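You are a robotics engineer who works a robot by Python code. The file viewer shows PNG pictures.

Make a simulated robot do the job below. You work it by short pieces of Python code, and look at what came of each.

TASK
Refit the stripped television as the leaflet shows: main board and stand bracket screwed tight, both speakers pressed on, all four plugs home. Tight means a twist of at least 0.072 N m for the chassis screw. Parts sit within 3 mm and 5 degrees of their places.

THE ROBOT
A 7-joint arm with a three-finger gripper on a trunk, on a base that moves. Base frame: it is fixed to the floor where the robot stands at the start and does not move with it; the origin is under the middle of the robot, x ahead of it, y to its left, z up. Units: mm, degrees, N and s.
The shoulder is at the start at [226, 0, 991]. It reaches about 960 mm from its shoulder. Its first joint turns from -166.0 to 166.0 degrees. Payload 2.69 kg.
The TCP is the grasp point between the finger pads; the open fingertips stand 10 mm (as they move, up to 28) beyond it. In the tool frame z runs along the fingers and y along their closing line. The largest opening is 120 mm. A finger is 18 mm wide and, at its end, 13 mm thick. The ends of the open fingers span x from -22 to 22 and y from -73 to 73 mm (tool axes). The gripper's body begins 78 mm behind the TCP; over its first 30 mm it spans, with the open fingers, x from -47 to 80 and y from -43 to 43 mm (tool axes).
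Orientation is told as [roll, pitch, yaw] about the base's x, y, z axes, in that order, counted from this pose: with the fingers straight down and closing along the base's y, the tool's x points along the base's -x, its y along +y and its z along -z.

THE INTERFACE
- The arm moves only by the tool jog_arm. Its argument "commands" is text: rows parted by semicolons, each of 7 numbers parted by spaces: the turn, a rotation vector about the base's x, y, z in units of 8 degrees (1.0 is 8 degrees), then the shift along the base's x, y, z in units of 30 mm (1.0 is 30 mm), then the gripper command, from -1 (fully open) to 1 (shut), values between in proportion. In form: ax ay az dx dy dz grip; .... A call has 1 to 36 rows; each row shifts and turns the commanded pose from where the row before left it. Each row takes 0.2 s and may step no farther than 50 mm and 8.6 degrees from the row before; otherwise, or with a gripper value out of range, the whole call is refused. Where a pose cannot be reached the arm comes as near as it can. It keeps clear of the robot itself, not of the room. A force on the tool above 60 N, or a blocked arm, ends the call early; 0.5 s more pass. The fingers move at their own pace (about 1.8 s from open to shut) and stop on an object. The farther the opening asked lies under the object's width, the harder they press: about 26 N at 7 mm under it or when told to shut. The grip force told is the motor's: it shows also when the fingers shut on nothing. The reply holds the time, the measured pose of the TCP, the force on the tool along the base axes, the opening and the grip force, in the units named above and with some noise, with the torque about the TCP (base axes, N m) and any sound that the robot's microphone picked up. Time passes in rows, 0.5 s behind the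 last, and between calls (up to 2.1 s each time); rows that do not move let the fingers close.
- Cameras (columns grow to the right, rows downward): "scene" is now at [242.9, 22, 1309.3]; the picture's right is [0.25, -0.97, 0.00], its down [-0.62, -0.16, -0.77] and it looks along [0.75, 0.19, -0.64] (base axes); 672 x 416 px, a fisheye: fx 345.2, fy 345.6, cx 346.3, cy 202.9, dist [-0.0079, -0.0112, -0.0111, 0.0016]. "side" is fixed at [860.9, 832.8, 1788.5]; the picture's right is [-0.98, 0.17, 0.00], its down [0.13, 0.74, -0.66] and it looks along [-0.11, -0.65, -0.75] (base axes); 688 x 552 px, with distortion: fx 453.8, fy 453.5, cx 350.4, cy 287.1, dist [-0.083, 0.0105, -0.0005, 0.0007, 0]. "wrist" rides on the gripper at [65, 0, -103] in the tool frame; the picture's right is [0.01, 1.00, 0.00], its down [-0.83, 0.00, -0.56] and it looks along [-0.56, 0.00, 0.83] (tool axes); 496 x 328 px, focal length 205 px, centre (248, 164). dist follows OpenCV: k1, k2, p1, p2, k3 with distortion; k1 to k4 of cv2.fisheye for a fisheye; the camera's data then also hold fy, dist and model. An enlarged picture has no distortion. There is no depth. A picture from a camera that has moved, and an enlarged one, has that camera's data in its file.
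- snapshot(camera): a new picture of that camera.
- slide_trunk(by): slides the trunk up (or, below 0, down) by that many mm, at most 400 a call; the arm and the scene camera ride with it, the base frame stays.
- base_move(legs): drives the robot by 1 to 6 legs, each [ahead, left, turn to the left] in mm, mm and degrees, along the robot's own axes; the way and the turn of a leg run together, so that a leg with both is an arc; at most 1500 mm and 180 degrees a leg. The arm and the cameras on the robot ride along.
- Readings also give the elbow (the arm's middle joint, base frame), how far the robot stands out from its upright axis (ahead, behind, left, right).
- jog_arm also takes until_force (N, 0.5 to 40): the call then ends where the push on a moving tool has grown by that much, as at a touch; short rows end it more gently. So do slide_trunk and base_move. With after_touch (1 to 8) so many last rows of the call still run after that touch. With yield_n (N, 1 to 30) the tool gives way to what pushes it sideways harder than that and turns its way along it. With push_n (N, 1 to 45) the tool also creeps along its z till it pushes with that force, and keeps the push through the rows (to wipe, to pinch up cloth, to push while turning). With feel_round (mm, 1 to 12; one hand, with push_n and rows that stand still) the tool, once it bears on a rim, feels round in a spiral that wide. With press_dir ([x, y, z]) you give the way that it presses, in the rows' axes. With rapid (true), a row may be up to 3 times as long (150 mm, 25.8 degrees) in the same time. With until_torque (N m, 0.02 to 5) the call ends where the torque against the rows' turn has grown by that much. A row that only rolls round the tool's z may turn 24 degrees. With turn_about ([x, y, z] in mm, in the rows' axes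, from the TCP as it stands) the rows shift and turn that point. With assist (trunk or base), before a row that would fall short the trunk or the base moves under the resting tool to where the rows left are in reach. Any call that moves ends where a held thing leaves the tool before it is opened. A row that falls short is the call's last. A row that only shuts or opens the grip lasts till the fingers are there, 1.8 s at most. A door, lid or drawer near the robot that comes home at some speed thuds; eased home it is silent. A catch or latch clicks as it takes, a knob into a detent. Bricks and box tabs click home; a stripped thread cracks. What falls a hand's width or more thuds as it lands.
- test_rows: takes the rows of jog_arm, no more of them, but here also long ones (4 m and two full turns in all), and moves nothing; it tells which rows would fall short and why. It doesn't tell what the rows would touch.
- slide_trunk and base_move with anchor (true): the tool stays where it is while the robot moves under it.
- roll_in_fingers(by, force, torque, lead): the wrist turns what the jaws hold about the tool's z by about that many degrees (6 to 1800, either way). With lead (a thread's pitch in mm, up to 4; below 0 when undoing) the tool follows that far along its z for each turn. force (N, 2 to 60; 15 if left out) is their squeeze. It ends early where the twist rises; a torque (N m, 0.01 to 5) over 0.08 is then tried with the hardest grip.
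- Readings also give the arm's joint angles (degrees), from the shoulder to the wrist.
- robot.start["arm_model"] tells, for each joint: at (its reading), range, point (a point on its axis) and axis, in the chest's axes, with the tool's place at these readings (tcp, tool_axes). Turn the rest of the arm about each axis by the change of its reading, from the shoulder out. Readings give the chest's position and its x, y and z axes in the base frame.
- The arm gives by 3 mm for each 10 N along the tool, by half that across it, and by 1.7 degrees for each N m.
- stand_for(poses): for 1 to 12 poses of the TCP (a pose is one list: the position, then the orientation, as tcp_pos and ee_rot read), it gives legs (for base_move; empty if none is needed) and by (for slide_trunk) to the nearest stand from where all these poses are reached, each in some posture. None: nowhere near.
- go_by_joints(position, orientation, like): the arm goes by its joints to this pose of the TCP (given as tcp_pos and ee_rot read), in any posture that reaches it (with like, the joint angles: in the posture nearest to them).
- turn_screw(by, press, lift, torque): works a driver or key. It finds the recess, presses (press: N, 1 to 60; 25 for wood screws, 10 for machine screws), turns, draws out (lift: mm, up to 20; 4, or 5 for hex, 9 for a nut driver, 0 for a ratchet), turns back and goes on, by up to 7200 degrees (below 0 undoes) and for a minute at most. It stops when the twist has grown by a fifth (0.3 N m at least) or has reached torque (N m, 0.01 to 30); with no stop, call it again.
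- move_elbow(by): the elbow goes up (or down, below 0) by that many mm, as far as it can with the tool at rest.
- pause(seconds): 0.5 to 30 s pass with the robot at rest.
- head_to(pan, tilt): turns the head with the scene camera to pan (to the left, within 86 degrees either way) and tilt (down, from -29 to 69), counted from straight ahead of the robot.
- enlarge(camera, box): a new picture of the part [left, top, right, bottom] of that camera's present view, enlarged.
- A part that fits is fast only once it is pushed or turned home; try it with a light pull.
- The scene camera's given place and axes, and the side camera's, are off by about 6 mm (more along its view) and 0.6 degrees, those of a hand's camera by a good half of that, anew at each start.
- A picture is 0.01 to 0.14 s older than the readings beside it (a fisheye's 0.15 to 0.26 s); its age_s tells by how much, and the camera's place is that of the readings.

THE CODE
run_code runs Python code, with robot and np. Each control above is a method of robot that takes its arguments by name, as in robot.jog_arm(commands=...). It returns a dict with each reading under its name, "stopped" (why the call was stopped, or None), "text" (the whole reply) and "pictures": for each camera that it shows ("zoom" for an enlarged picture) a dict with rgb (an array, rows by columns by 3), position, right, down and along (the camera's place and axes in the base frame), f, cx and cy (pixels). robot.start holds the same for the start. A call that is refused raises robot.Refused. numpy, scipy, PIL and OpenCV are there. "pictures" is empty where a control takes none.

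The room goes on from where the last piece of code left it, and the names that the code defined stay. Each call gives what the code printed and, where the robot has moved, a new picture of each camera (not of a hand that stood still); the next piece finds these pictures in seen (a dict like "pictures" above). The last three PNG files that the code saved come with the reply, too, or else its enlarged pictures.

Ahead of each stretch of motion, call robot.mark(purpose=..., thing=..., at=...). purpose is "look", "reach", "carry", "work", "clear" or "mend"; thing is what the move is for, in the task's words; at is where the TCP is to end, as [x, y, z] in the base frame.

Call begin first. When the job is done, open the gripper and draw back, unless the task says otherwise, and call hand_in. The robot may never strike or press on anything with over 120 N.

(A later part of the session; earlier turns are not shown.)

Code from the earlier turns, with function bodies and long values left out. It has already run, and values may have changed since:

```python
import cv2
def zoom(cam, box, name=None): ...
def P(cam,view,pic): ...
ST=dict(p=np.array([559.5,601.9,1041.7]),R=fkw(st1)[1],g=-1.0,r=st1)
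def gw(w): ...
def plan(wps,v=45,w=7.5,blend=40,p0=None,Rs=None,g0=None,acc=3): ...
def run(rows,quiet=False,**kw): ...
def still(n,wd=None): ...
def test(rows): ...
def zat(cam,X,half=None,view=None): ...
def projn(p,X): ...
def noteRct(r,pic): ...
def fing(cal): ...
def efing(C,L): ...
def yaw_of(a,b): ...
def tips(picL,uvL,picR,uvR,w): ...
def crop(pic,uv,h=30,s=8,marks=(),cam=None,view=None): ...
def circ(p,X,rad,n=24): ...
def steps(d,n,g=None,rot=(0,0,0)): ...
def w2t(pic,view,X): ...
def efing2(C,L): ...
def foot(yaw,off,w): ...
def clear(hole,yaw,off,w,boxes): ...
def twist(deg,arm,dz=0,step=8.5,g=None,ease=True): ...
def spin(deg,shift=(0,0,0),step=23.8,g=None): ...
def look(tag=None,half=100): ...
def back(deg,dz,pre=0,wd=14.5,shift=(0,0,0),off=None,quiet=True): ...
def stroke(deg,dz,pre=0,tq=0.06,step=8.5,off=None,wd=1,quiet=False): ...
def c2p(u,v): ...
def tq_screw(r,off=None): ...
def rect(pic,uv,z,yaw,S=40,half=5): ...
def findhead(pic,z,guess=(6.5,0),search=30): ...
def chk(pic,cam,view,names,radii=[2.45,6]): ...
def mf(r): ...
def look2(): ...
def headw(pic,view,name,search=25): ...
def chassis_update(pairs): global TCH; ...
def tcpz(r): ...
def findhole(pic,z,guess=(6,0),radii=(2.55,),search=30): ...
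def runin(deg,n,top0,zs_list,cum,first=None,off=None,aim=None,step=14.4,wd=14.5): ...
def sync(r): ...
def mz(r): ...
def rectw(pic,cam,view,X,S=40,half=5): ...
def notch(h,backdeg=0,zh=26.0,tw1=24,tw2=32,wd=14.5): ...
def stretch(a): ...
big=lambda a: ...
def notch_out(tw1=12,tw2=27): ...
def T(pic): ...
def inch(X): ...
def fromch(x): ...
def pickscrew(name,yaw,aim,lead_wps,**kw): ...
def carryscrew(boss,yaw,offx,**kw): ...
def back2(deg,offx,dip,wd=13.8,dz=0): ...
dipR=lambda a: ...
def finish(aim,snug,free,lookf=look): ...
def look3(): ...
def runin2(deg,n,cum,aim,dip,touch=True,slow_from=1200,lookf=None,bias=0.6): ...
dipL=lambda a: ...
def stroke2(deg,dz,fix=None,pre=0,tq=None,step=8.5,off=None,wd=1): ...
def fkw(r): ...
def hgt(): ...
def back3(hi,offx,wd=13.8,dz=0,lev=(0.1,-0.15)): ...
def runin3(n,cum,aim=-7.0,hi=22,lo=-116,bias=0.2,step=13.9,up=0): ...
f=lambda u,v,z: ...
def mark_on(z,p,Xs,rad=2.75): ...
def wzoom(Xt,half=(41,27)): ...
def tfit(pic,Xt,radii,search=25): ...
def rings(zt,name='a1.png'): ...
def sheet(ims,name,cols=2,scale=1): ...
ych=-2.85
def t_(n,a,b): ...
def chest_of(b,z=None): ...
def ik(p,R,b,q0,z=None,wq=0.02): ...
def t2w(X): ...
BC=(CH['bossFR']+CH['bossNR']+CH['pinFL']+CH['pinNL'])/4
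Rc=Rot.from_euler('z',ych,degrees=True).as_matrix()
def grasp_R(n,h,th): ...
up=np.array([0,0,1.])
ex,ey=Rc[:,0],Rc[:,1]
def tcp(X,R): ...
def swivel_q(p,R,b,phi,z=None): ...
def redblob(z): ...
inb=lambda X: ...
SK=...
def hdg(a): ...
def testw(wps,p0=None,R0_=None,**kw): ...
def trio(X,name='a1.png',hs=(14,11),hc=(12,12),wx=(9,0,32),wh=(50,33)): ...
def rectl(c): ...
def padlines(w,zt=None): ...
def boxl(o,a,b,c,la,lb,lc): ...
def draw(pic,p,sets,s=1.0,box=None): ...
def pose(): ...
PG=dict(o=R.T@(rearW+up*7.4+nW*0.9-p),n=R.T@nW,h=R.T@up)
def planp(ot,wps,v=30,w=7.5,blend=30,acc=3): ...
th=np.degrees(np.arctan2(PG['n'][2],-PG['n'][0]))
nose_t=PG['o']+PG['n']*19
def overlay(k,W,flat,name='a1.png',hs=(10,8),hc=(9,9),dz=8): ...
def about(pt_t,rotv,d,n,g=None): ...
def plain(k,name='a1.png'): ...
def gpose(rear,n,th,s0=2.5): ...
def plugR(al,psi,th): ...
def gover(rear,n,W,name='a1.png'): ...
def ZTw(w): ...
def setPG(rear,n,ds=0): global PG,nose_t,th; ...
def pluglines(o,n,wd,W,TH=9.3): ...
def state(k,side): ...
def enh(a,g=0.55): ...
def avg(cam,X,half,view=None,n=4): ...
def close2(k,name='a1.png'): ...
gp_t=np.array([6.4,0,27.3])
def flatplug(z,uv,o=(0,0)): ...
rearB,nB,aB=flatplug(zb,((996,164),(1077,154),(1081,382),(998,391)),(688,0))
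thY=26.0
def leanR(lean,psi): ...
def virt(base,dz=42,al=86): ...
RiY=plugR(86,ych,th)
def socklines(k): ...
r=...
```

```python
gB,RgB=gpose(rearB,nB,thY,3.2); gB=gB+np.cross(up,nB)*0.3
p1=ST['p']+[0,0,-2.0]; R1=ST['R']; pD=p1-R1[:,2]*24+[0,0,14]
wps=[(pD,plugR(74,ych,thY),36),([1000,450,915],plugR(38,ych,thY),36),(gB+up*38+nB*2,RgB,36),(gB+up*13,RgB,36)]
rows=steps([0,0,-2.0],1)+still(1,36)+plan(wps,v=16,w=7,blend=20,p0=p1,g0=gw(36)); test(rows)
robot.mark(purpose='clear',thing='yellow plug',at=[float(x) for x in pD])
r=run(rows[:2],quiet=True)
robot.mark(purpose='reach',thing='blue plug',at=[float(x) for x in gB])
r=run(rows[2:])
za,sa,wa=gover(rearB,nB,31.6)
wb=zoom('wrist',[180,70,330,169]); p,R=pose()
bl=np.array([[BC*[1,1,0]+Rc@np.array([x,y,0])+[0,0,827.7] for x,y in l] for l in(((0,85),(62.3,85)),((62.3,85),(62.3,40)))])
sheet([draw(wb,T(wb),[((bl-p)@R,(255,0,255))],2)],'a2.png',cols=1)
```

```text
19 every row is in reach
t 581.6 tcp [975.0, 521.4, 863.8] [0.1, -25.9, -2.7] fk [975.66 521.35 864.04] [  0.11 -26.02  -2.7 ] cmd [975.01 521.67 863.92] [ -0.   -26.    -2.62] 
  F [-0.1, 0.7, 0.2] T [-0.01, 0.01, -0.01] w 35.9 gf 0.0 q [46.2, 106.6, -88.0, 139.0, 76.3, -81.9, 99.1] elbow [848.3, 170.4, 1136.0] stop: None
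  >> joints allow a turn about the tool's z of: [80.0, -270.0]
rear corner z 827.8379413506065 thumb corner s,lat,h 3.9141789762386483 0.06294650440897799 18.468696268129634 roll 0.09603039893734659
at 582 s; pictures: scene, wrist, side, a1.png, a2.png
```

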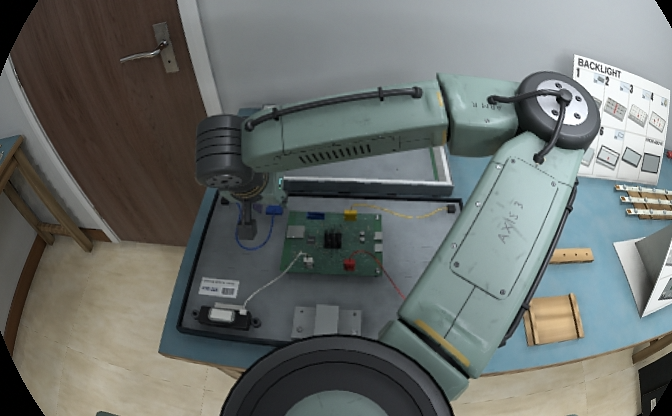

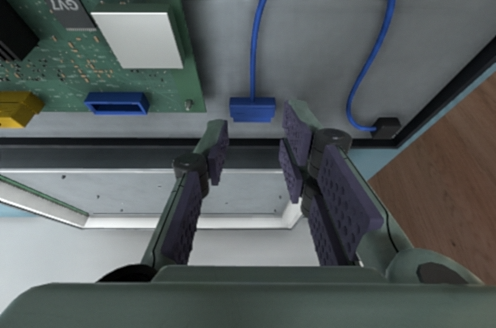

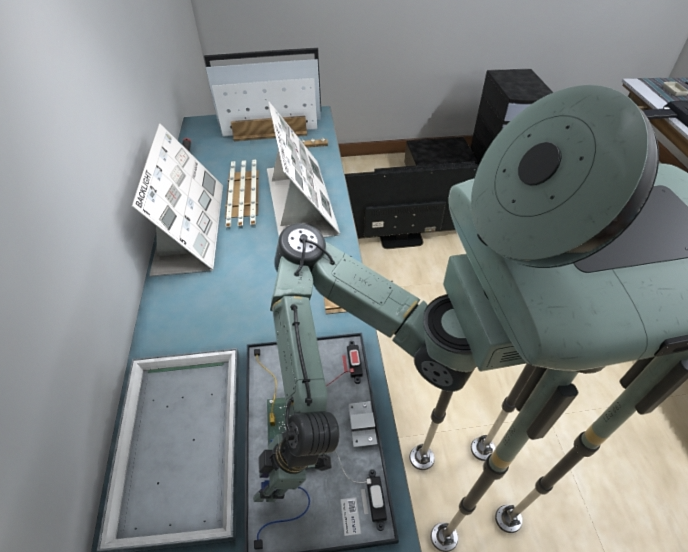

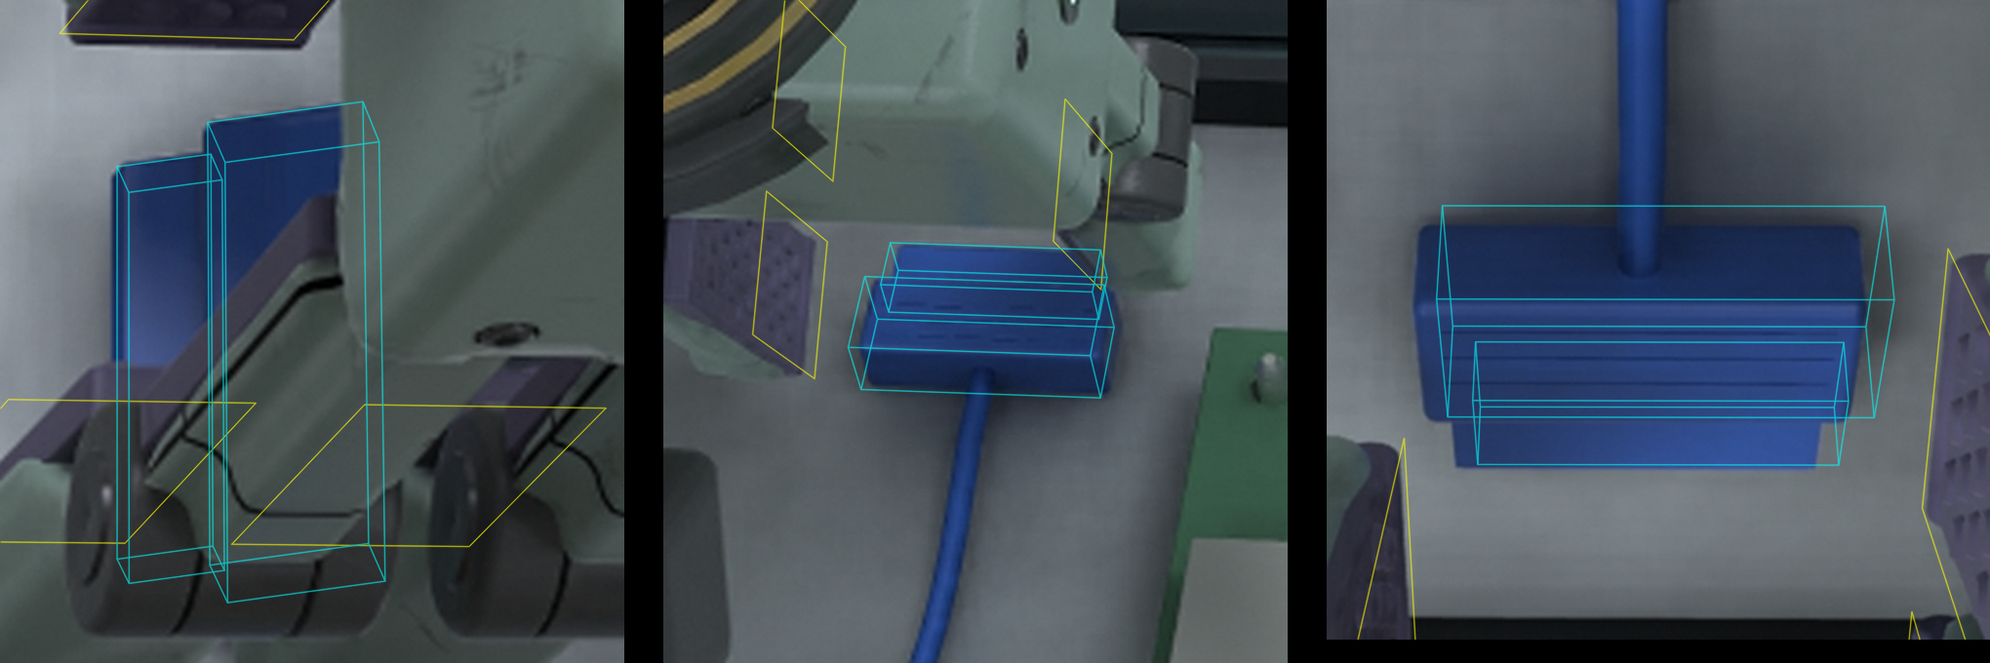

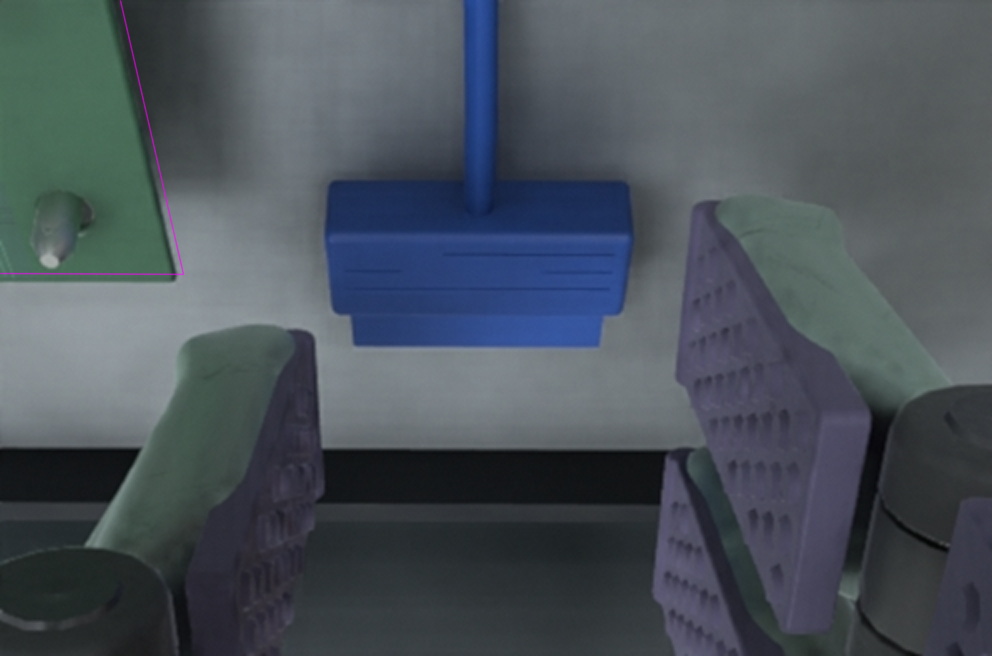

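```python
r=run(steps([0,-1.1,-1.5],1)+steps([0,0,-9.5],5)+steps([0,0,-5],10),until_force=1.8)
p,R=pose(); zc=(p+R@[22,18,ZTw(36)])[2]; print(zc)
if r['stopped'] and zc<816.3:
    r=run(steps([0,-0.3,-0.5],1,g=22)+still(1,22))
za,sa,wa=gover(rearB,nB,31.6)
```

```text
t 584.2 tcp [975.7, 519.9, 850.4] [0.3, -25.9, -2.7] fk [974.82 520.64 851.62] [  0.21 -25.91  -2.69] cmd [975.01 520.57 847.92] [ -0.   -26.    -2.62] 
  F [-0.1, 0.7, 0.4] T [0.02, 0.02, 0.01] w 35.9 gf 0.1 q [46.0, 106.1, -90.1, 139.4, 74.4, -81.0, 99.9] elbow [851.1, 173.0, 1132.1] stop: stopped in row 11: the force on the tool changed by as much as was asked; the commanded pose now lies on the row's line, as far along as the tool got
  >> joints allow a turn about the tool's z of: [80.0, -270.0]
  >> stopped in row 11: the force on the tool changed by as much as was asked; the commanded pose now lies on the row's line, as far along as the tool got
815.1681872443819
t 585.2 tcp [975.7, 520.0, 850.3] [0.3, -26.0, -2.7] fk [974.79 520.3  851.69] [  0.29 -26.02  -2.69] cmd [975.04 520.15 850.81] [  0.26 -25.9   -2.7 ] 
  F [0.4, 0.0, 3.0] T [0.02, -0.01, 0.02] w 32.1 gf 23.0 q [46.1, 106.0, -90.1, 139.5, 74.2, -81.0, 99.9] elbow [850.1, 171.1, 1132.2] stop: None
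  >> joints allow a turn about the tool's z of: [80.0, -270.0]
rear corner z 815.2924313826107 thumb corner s,lat,h 3.5380077261664042 -1.0117467085235892 5.84570127510699 roll 0.2638046966431365
at 585 s; pictures: scene, wrist, side, a1.png
```

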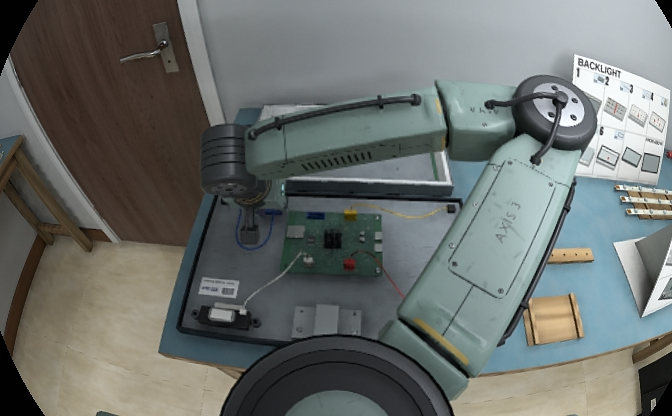

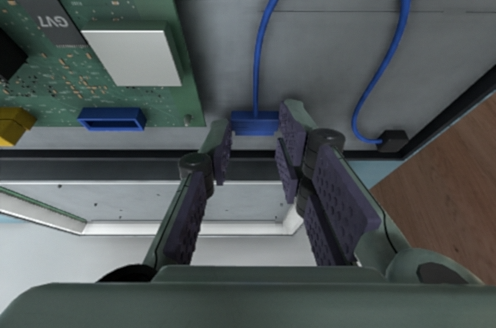

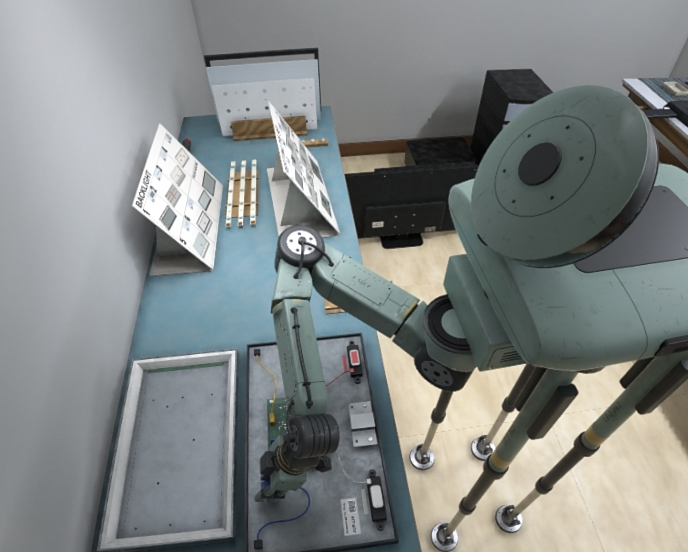

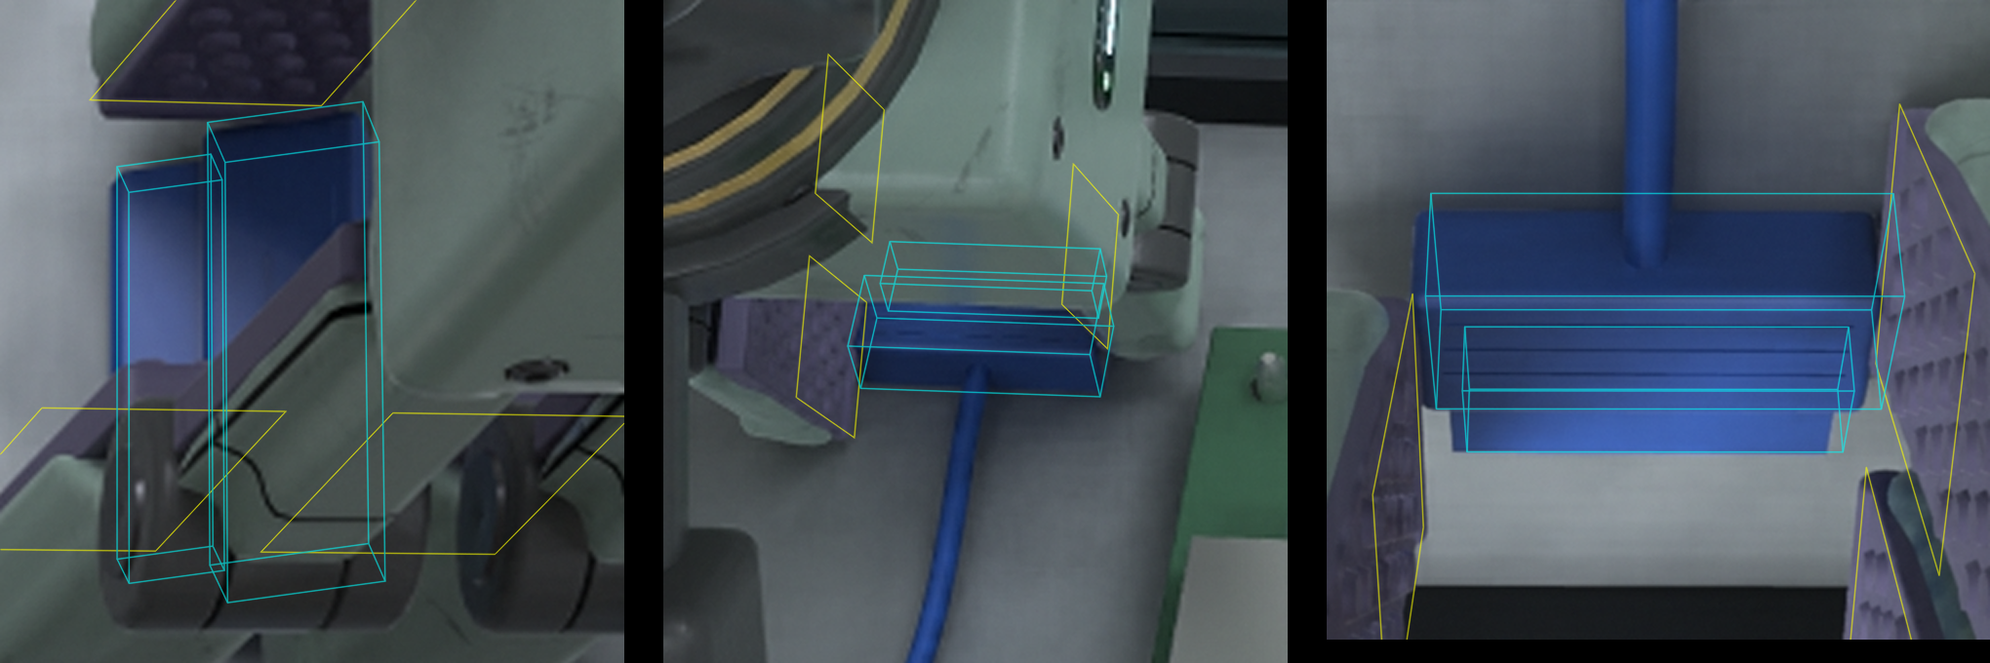

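```python
setPG(rearB,nB,0.3)
RiB=plugR(86,ych,th); oE=SK['blue']+up*6-RiB@(nose_t-PG['o']); o0=ST['p']+ST['R']@PG['o']
wps=[(o0+[1,2,28],plugR(6,aB,th),None),([972,492,872],plugR(45,ych,th),None),(oE+[0,3,11],plugR(80,ych,th),None),(oE,RiB,None)]
rows=planp(PG['o'],wps,v=10,w=6,blend=15); test(rows)
robot.mark(purpose='carry',thing='blue plug',at=[float(x) for x in SK['blue']-up*7-RiB@nose_t])
r=run(rows)
def overlay(k,W,flat,name='a1.png',hs=(10,8),hc=(9,9),dz=8):
    p,R=pose(); PL=pluglines(PG['o'],PG['n'],np.array([0,1.,0]),W,9.3); SL=socklines(k); X=SK[k]+up*dz
    a=zat('side',X,half=hs,view='S'); b=zat('scene',X,half=hc); c=wzoom((X-p)@R,half=(41,27)); out=[]
    for z,pp in((a,P('side','S',a)),(b,P('scene',None,b))):
        u,v=projn(pp,X)[0].astype(int); out.append(draw(z,pp,[(PL@R.T+p,(255,0,255)),(SL,(255,255,0))],2.1,(u-150,v-165,u+150,v+165)))
    u,v=projn(T(c),(X-p)@R)[0].astype(int); u=int(np.clip(u,165,331))
    out.append(draw(c,T(c),[(PL,(255,0,255)),((SL-p)@R,(255,255,0))],2.0,(u-165,0,u+165,328))); sheet([enh(o,0.7) for o in out],name,cols=3); return a,b,c
za,sa,wa=overlay('blue',31.6,True); state('blue',1)
```

```text
{'o': array([12.42,  0.  , 29.02]), 'n': array([-0.9 ,  0.  ,  0.44]), 'h': array([-0.44,  0.  , -0.9 ])} 26.01104935788047
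19 every row is in reach
t 589.5 tcp [995.5, 439.2, 864.2] [-0.6, 59.7, -3.1] fk [993.05 438.43 866.01] [-0.67 59.61 -3.28] cmd [992.6  437.87 865.11] [-0.   59.99 -2.85] 
  F [0.4, 0.0, -0.8] T [-0.02, -0.04, -0.01] w 32.1 gf 22.6 q [29.7, 104.2, -117.5, 75.3, 150.3, -115.0, 42.0] elbow [907.9, 249.9, 1104.2] stop: None
  >> joints allow a turn about the tool's z of: [140.0, -210.0]
nose [1.31 0.55 6.18] thumb corner [ 1.32  0.64 21.59] pad edge over board edge 11.367624146077686 lean 59.658331395064785 body low [1085.  434.  864.]
at 589 s; pictures: scene, wrist, side, a1.png
```

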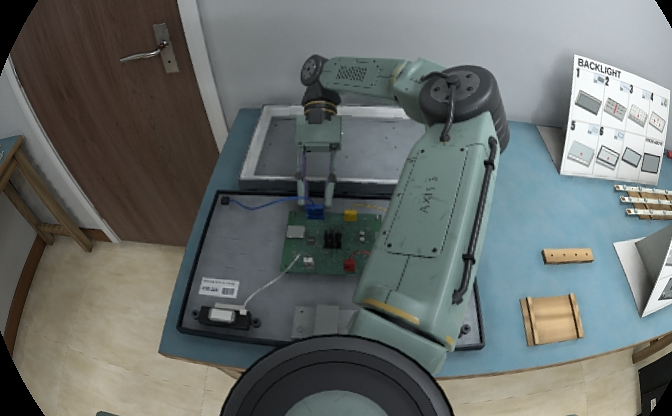

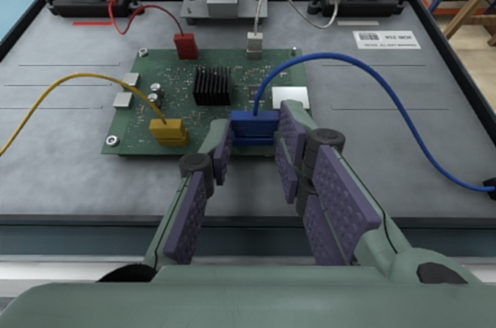

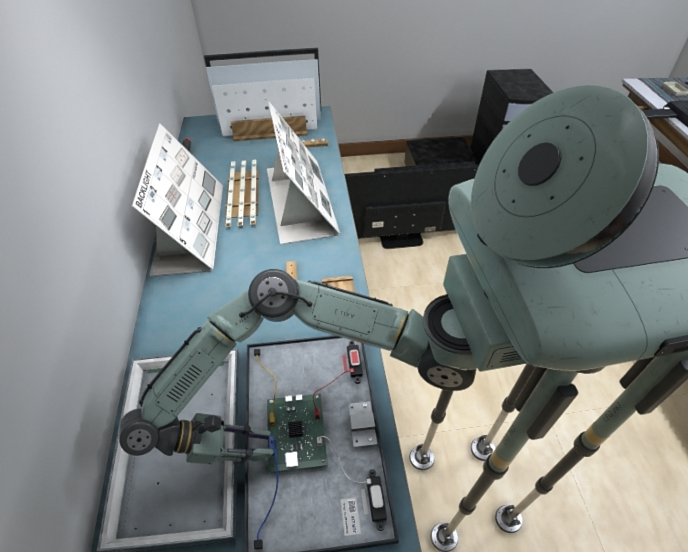

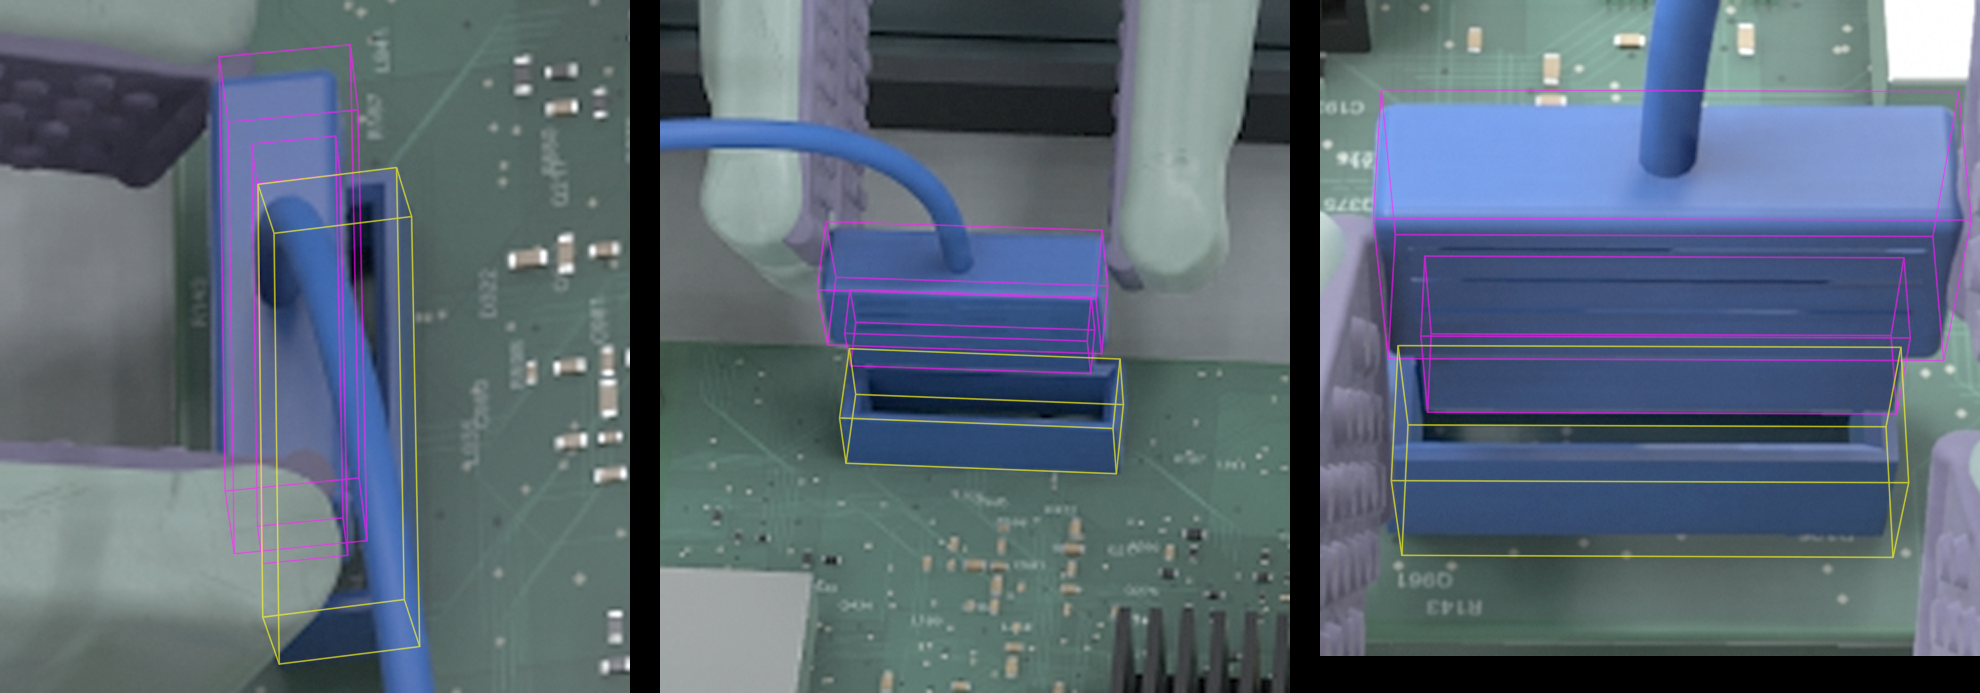

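```python
robot.mark(purpose='work',thing='blue plug',at=[float(x) for x in SK['blue']-up*7-RiB@nose_t])
r=run(steps([-1.9,-1.0,-2],2)+steps([0,0,-10],8),until_force=5)
state('blue',1); za,sa,wa=overlay('blue',31.6,True)
```

```text
t 591.5 tcp [991.0, 437.2, 858.5] [-0.7, 59.8, -3.1] fk [990.89 437.3  859.24] [-0.58 59.78 -3.16] cmd [990.7  436.87 853.11] [-0.   59.99 -2.85] 
  F [0.5, 0.1, -1.3] T [-0.01, -0.05, -0.02] w 32.1 gf 23.6 q [30.0, 103.5, -117.5, 75.7, 149.7, -114.6, 42.0] elbow [907.3, 243.9, 1099.3] stop: stopped in row 8: the force on the tool changed by as much as was asked; the commanded pose now lies on the row's line, as far along as the tool got
  >> joints allow a turn about the tool's z of: [140.0, -210.0]
  >> stopped in row 8: the force on the tool changed by as much as was asked; the commanded pose now lies on the row's line, as far along as the tool got
nose [-1.61 -0.87 -0.19] thumb corner [-1.56 -0.79 15.21] pad edge over board edge 0.06191614035295423 lean 59.7939185545073 body low [1082.  433.  858.]
at 592 s; pictures: scene, wrist, side, a1.png
```

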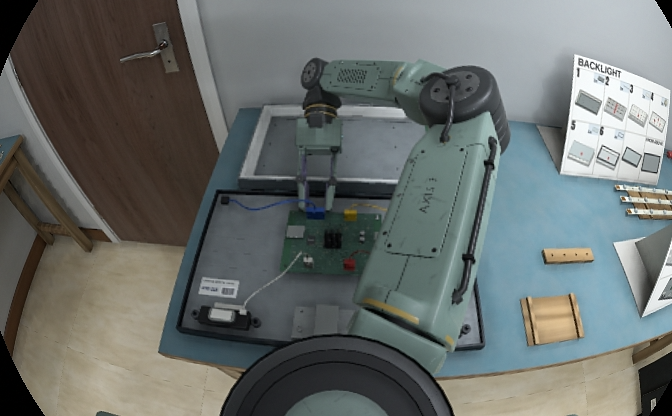

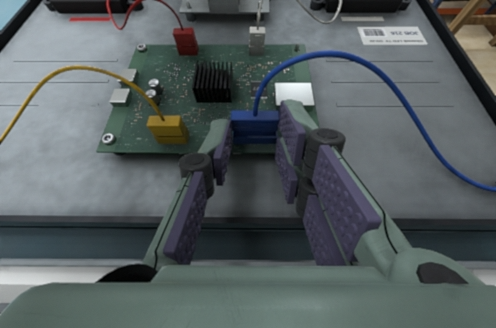

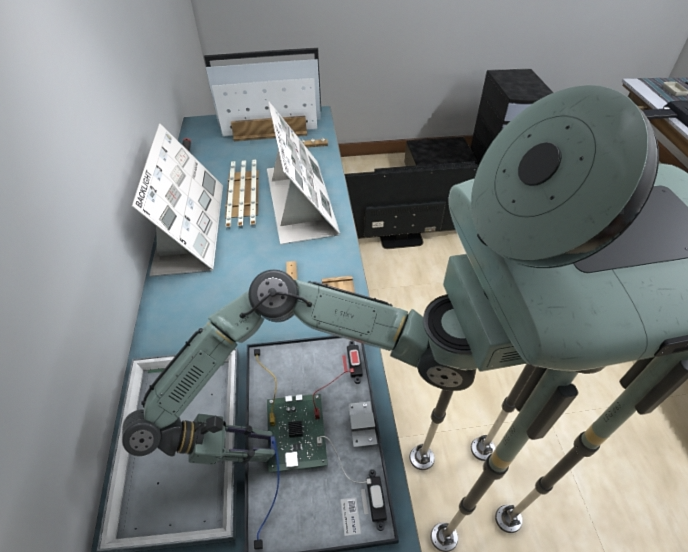

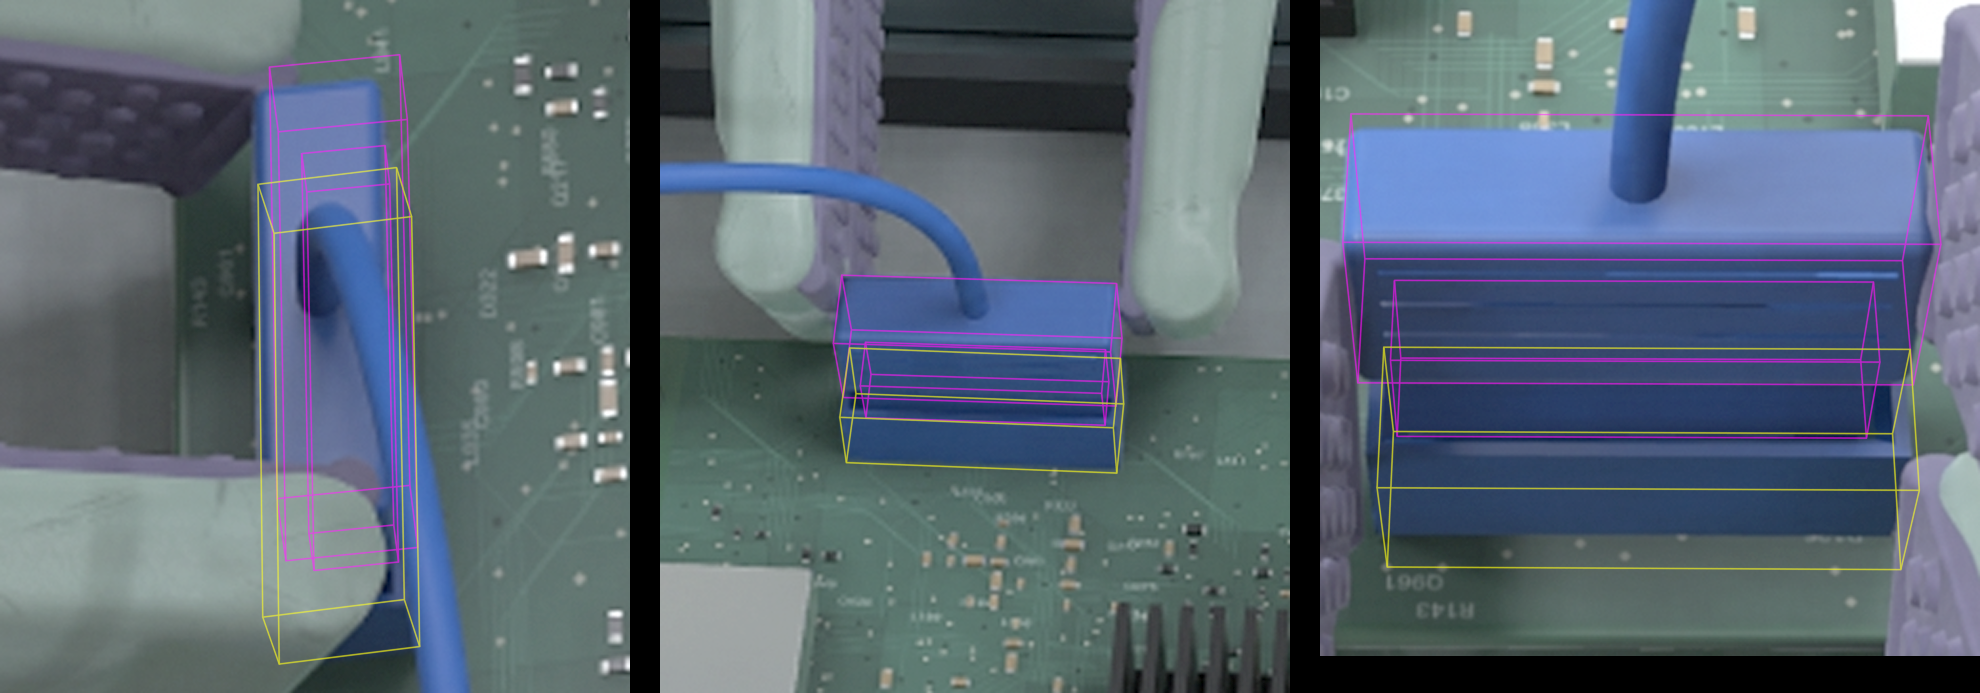

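```python
z0=(pose()[0]+pose()[1]@nose_t)[2]
r=run(steps([0.2,0.45,-0.5],1)+steps([0,0,-4.8],6)+still(2)); state('blue',1)
adv=z0-(pose()[0]+pose()[1]@nose_t)[2]; print('advance',adv)
if adv>0.8 and np.linalg.norm(mf(r)[:2])<3 and mf(r)[2]<11 and not r['stopped']:
    r=run(about(gp_t,-ey*5.5,[0.6,0,-3.9],7)+still(3)); state('blue',1)
    if 'snap' in r['text']:
        r=run(steps([0,0,(mf(r)[2]+2.5)*0.44],4)+still(3)); state('blue',1)
_=plain('blue')
```

```text
t 593.4 tcp [991.2, 437.6, 857.1] [-0.5, 60.4, -2.9] fk [990.7  437.75 858.21] [-0.3  60.43 -2.74] cmd [991.12 437.72 853.76] [-0.64 59.79 -3.13] 
  F [1.0, 0.3, 8.6] T [0.06, 0.24, -0.04] w 32.1 gf 22.9 q [29.7, 102.9, -117.5, 75.1, 149.7, -115.2, 41.9] elbow [907.4, 245.4, 1096.6] stop: None
  >> mean force: [-0.22, 0.19, 9.82]
  >> joints allow a turn about the tool's z of: [140.0, -210.0]
nose [-1.93 -0.43 -1.01] thumb corner [-1.71 -0.39 14.39] pad edge over board edge -1.6776787164498064 lean 60.415718051776246 body low [1082.  434.  856.]
advance 0.8177975909090947
t 595.5 tcp [990.1, 438.0, 855.8] [0.2, 55.1, -2.3] fk [990.14 437.12 857.26] [ 0.3  55.23 -2.28] cmd [990.81 437.77 852.39] [-0.59 54.29 -3.09] 
  F [-0.4, -0.5, 9.7] T [0.05, 0.34, 0.0] w 32.1 gf 22.9 q [31.8, 104.9, -116.0, 79.0, 147.4, -110.8, 42.0] elbow [903.3, 237.9, 1112.3] stop: None
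  >> mean force: [-0.75, 0.13, 10.26]
  >> joints allow a turn about the tool's z of: [140.0, -220.0]
  >> heard: snap
nose [-0.5  -0.69 -4.73] thumb corner [-1.7  -0.68 10.63] pad edge over board edge -0.7649019149021878 lean 55.16547490314939 body low [1081.  433.  863.]
t 597.0 tcp [990.0, 438.0, 856.1] [0.0, 54.7, -2.5] fk [990.25 437.12 857.37] [-0.05 54.68 -2.5 ] cmd [990.81 437.77 858.  ] [-0.59 54.29 -3.09] 
  F [-2.3, -0.1, -2.7] T [0.0, 0.0, -0.04] w 32.1 gf 23.5 q [32.0, 105.2, -115.8, 79.5, 147.1, -110.4, 42.2] elbow [900.9, 237.9, 1112.1] stop: None
  >> mean force: [-2.52, 0.02, -2.45]
  >> joints allow a turn about the tool's z of: [140.0, -220.0]
nose [-0.25 -0.78 -4.8 ] thumb corner [-1.57 -0.72 10.55] pad edge over board edge -0.30265412489753807 lean 54.6885481636006 body low [1081.  433.  864.]
at 597 s; pictures: scene, wrist, side, a1.png
```

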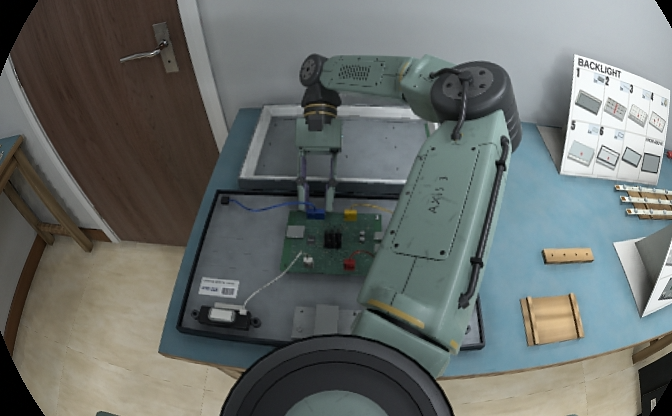

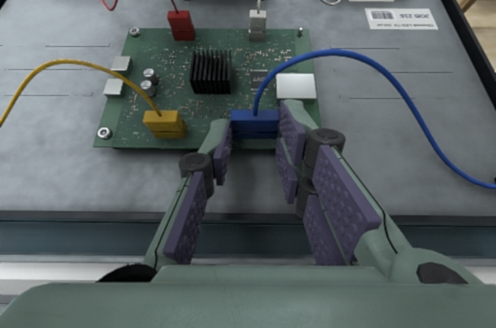

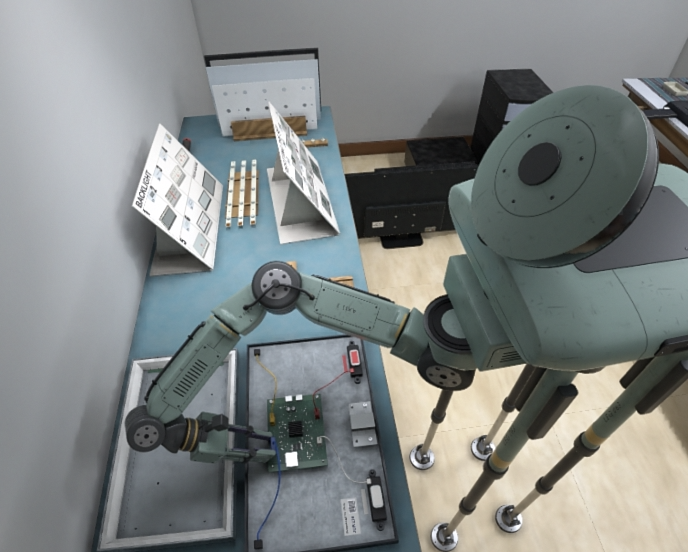

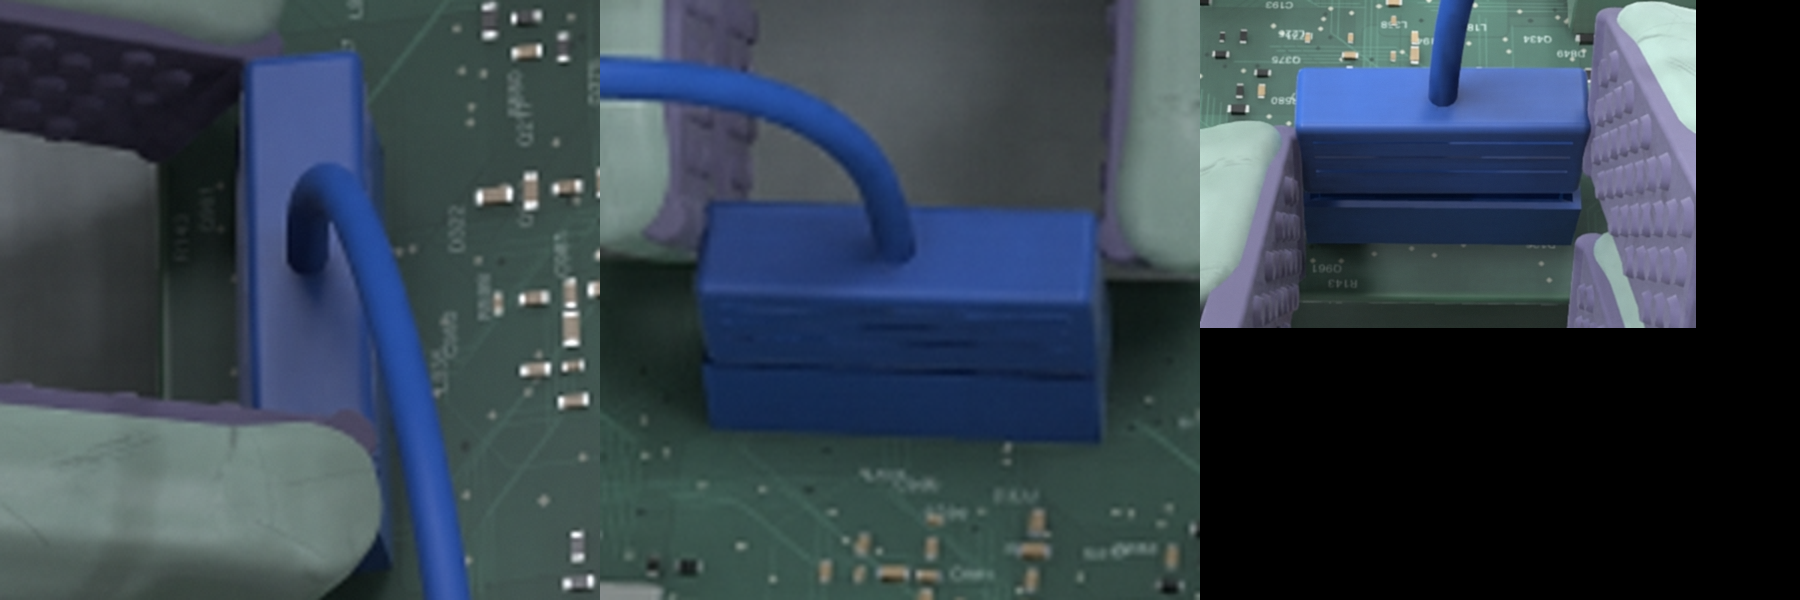

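```python
WP=dict(white=13.6,red=17.6,yellow=21.6,blue=31.6)
def seated(keys,name='a1.png',wrist=False):
    out=[]
    for k in keys:
        PL=np.array(boxl(SK[k]+up*11.6,-up,ey,ex,(0,11.6),WP[k],9.3)); X=SK[k]+up*5; pts=np.unique(PL.reshape(-1,3).round(2),axis=0); sp=np.unique(socklines(k).reshape(-1,3).round(2),axis=0)
        for cam,view in(('side','S'),('scene',None)):
            z=avg(cam,X,(10,8),view,n=2); pp=P(cam,view,z); a=enh(crop(z,projn(pp,X)[0],h=150 if cam=='side' else 100,s=2 if cam=='side' else 3),0.7); h,s=(150,2) if cam=='side' else (100,3); u0=np.round(projn(pp,X)[0])-h
            for Q,col in((pts[pts[:,2]>845],(255,0,255)),(sp,(0,255,0))):
                for q in projn(pp,Q): cv2.drawMarker(a,tuple(((q-u0)*s).astype(int).tolist()),col,cv2.MARKER_CROSS,13,1)
            out.append(a)
    sheet(out,name,cols=2)
seated(['blue','yellow'])
```

```text
at 597 s; pictures: a1.png
```

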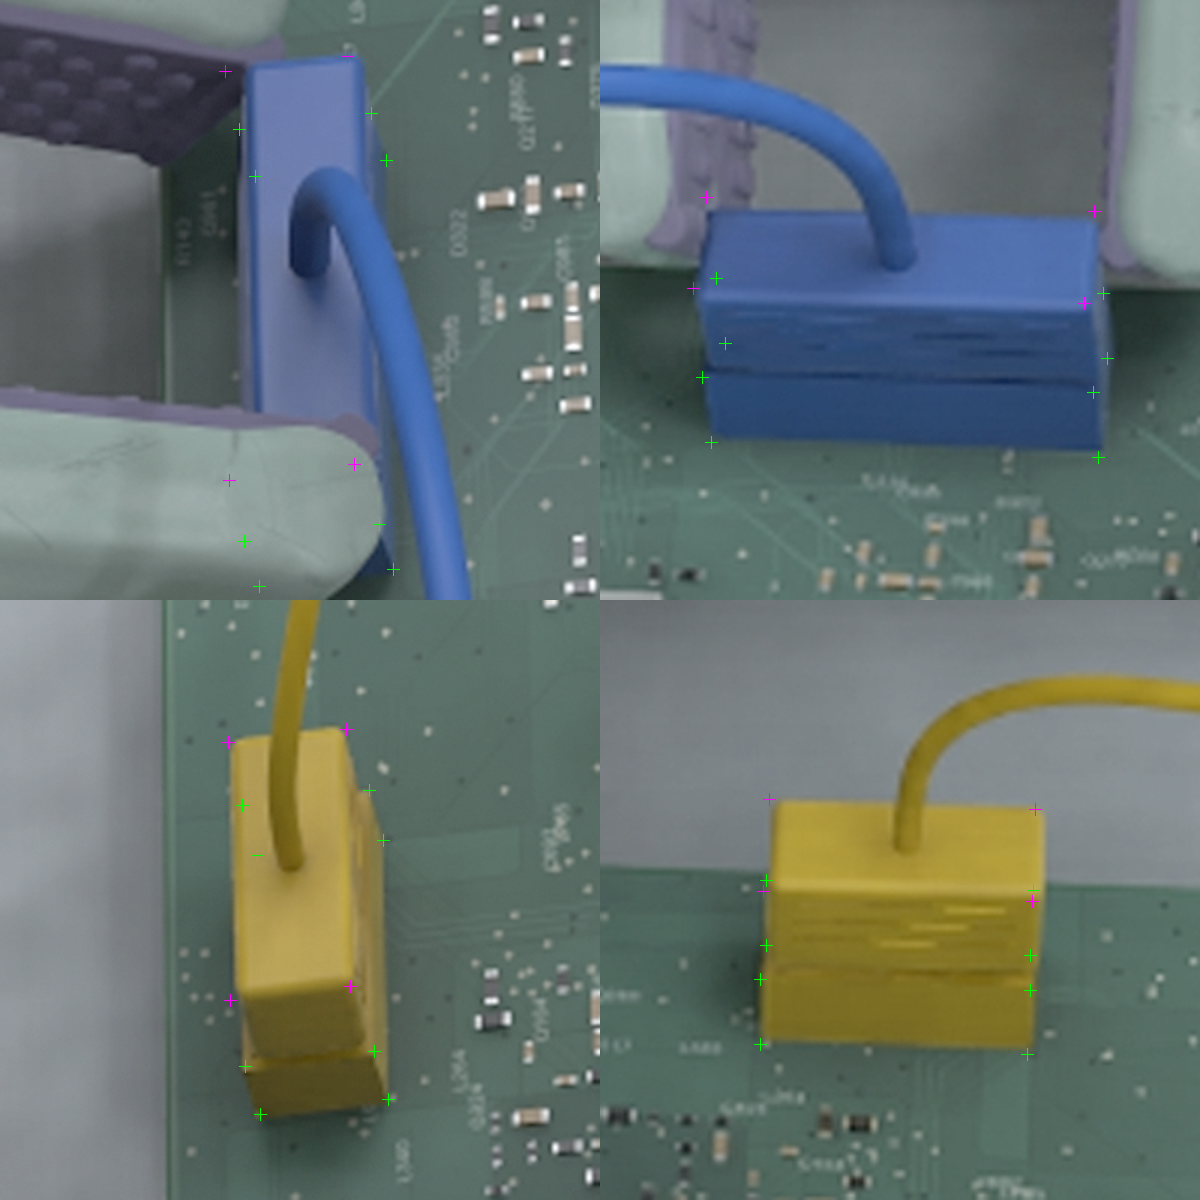

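```python
r=run(steps([1.0,0,-5.2],5)+still(3)); state('blue',1)
seated(['blue'])
```

```text
t 598.7 tcp [991.5, 437.8, 855.5] [0.0, 55.2, -2.4] fk [990.92 437.15 856.25] [ 0.04 55.15 -2.44] cmd [991.81 437.77 852.8 ] [-0.59 54.29 -3.09] 
  F [-2.0, -0.4, 7.8] T [0.03, 0.24, 0.02] w 32.1 gf 23.6 q [31.7, 104.7, -115.9, 78.8, 147.1, -110.9, 42.1] elbow [905.8, 237.7, 1111.6] stop: None
  >> mean force: [-2.08, -0.19, 7.24]
  >> joints allow a turn about the tool's z of: [140.0, -220.0]
nose [ 0.46 -0.82 -5.53] thumb corner [-0.73 -0.77  9.83] pad edge over board edge -0.1741440863961632 lean 55.1756582827131 body low [1082.  433.  862.]
at 599 s; pictures: scene, wrist, side, a1.png
```

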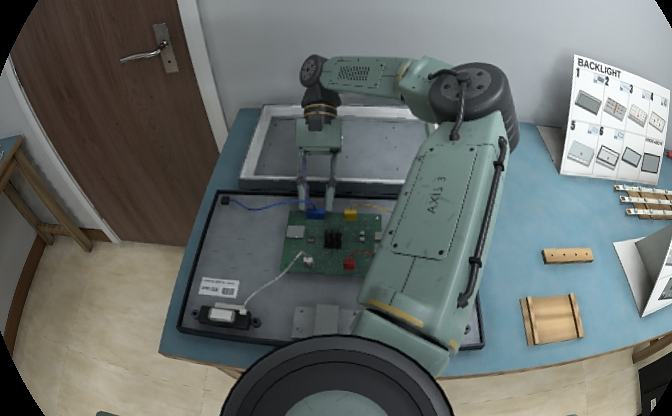

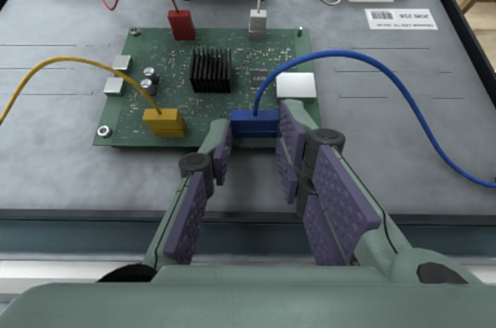

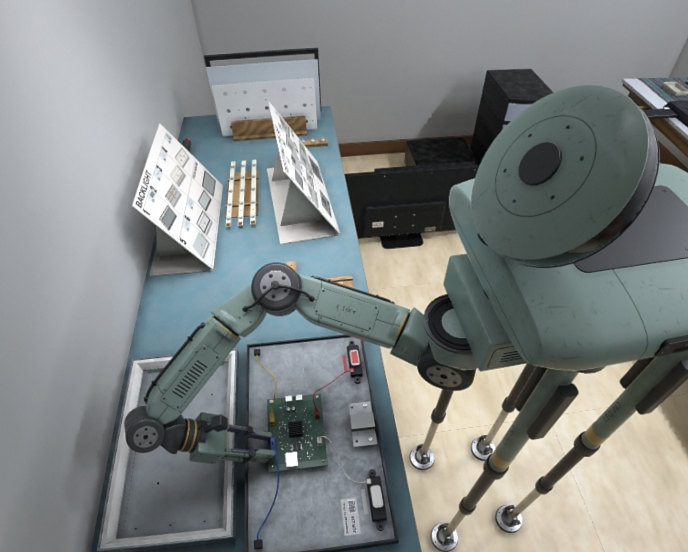

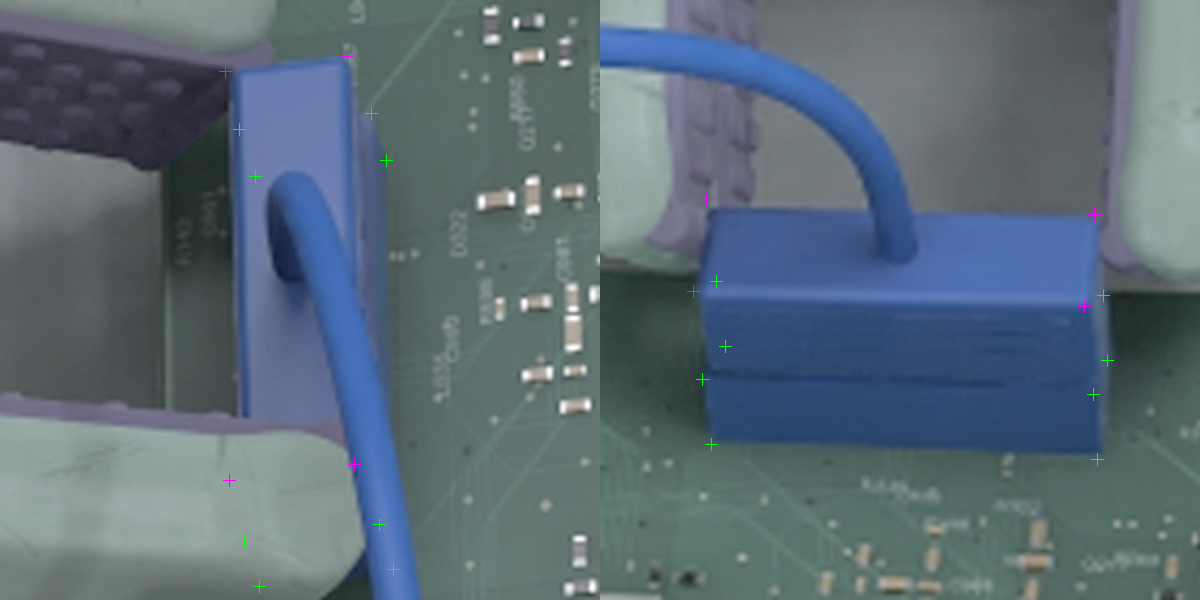

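```python
pF=np.array([960,250,1020.])
robot.mark(purpose='clear',thing='blue plug',at=[float(x) for x in pF])
d=np.array([-0.5,0,3.4]); p1=ST['p']+d; R1=ST['R']
wps=[(p1-R1[:,2]*38+[0,0,12],plugR(74,ych,thY),42),([1020,420,965],plugR(50,ych,thY),60),(pF,[0,0,ych],60)]
rows=steps(d,2)+still(1,42)+plan(wps,v=24,w=7,blend=30,p0=p1,g0=gw(42)); test(rows)
r=run(rows)
seated(['blue','yellow'],'a1.png'); seated(['white','red'],'a2.png')
a=zat('side',fromch([120,0,0]),half=(140,112),view='S'); b_=zat('scene',fromch([110,0,0]),half=(165,165)); sheet([a,b_],'a3.png',scale=1.4)
```

```text
19 every row is in reach
t 603.2 tcp [958.4, 250.0, 1021.1] [0.0, 0.1, -2.8] fk [ 958.84  249.87 1021.38] [ 0.09  0.06 -2.87] cmd [ 960.  250. 1020.] [ 0.    0.   -2.85] 
  F [-0.2, -0.2, -0.7] T [-0.01, 0.02, 0.01] w 59.8 gf 0.0 q [83.0, 110.1, -67.7, 112.5, 117.7, -101.4, 39.3] elbow [660.7, 66.0, 1172.2] stop: None
  >> joints allow a turn about the tool's z of: [10.0, -210.0]
at 603 s; pictures: scene, wrist, side, a1.png, a2.png, a3.png
```

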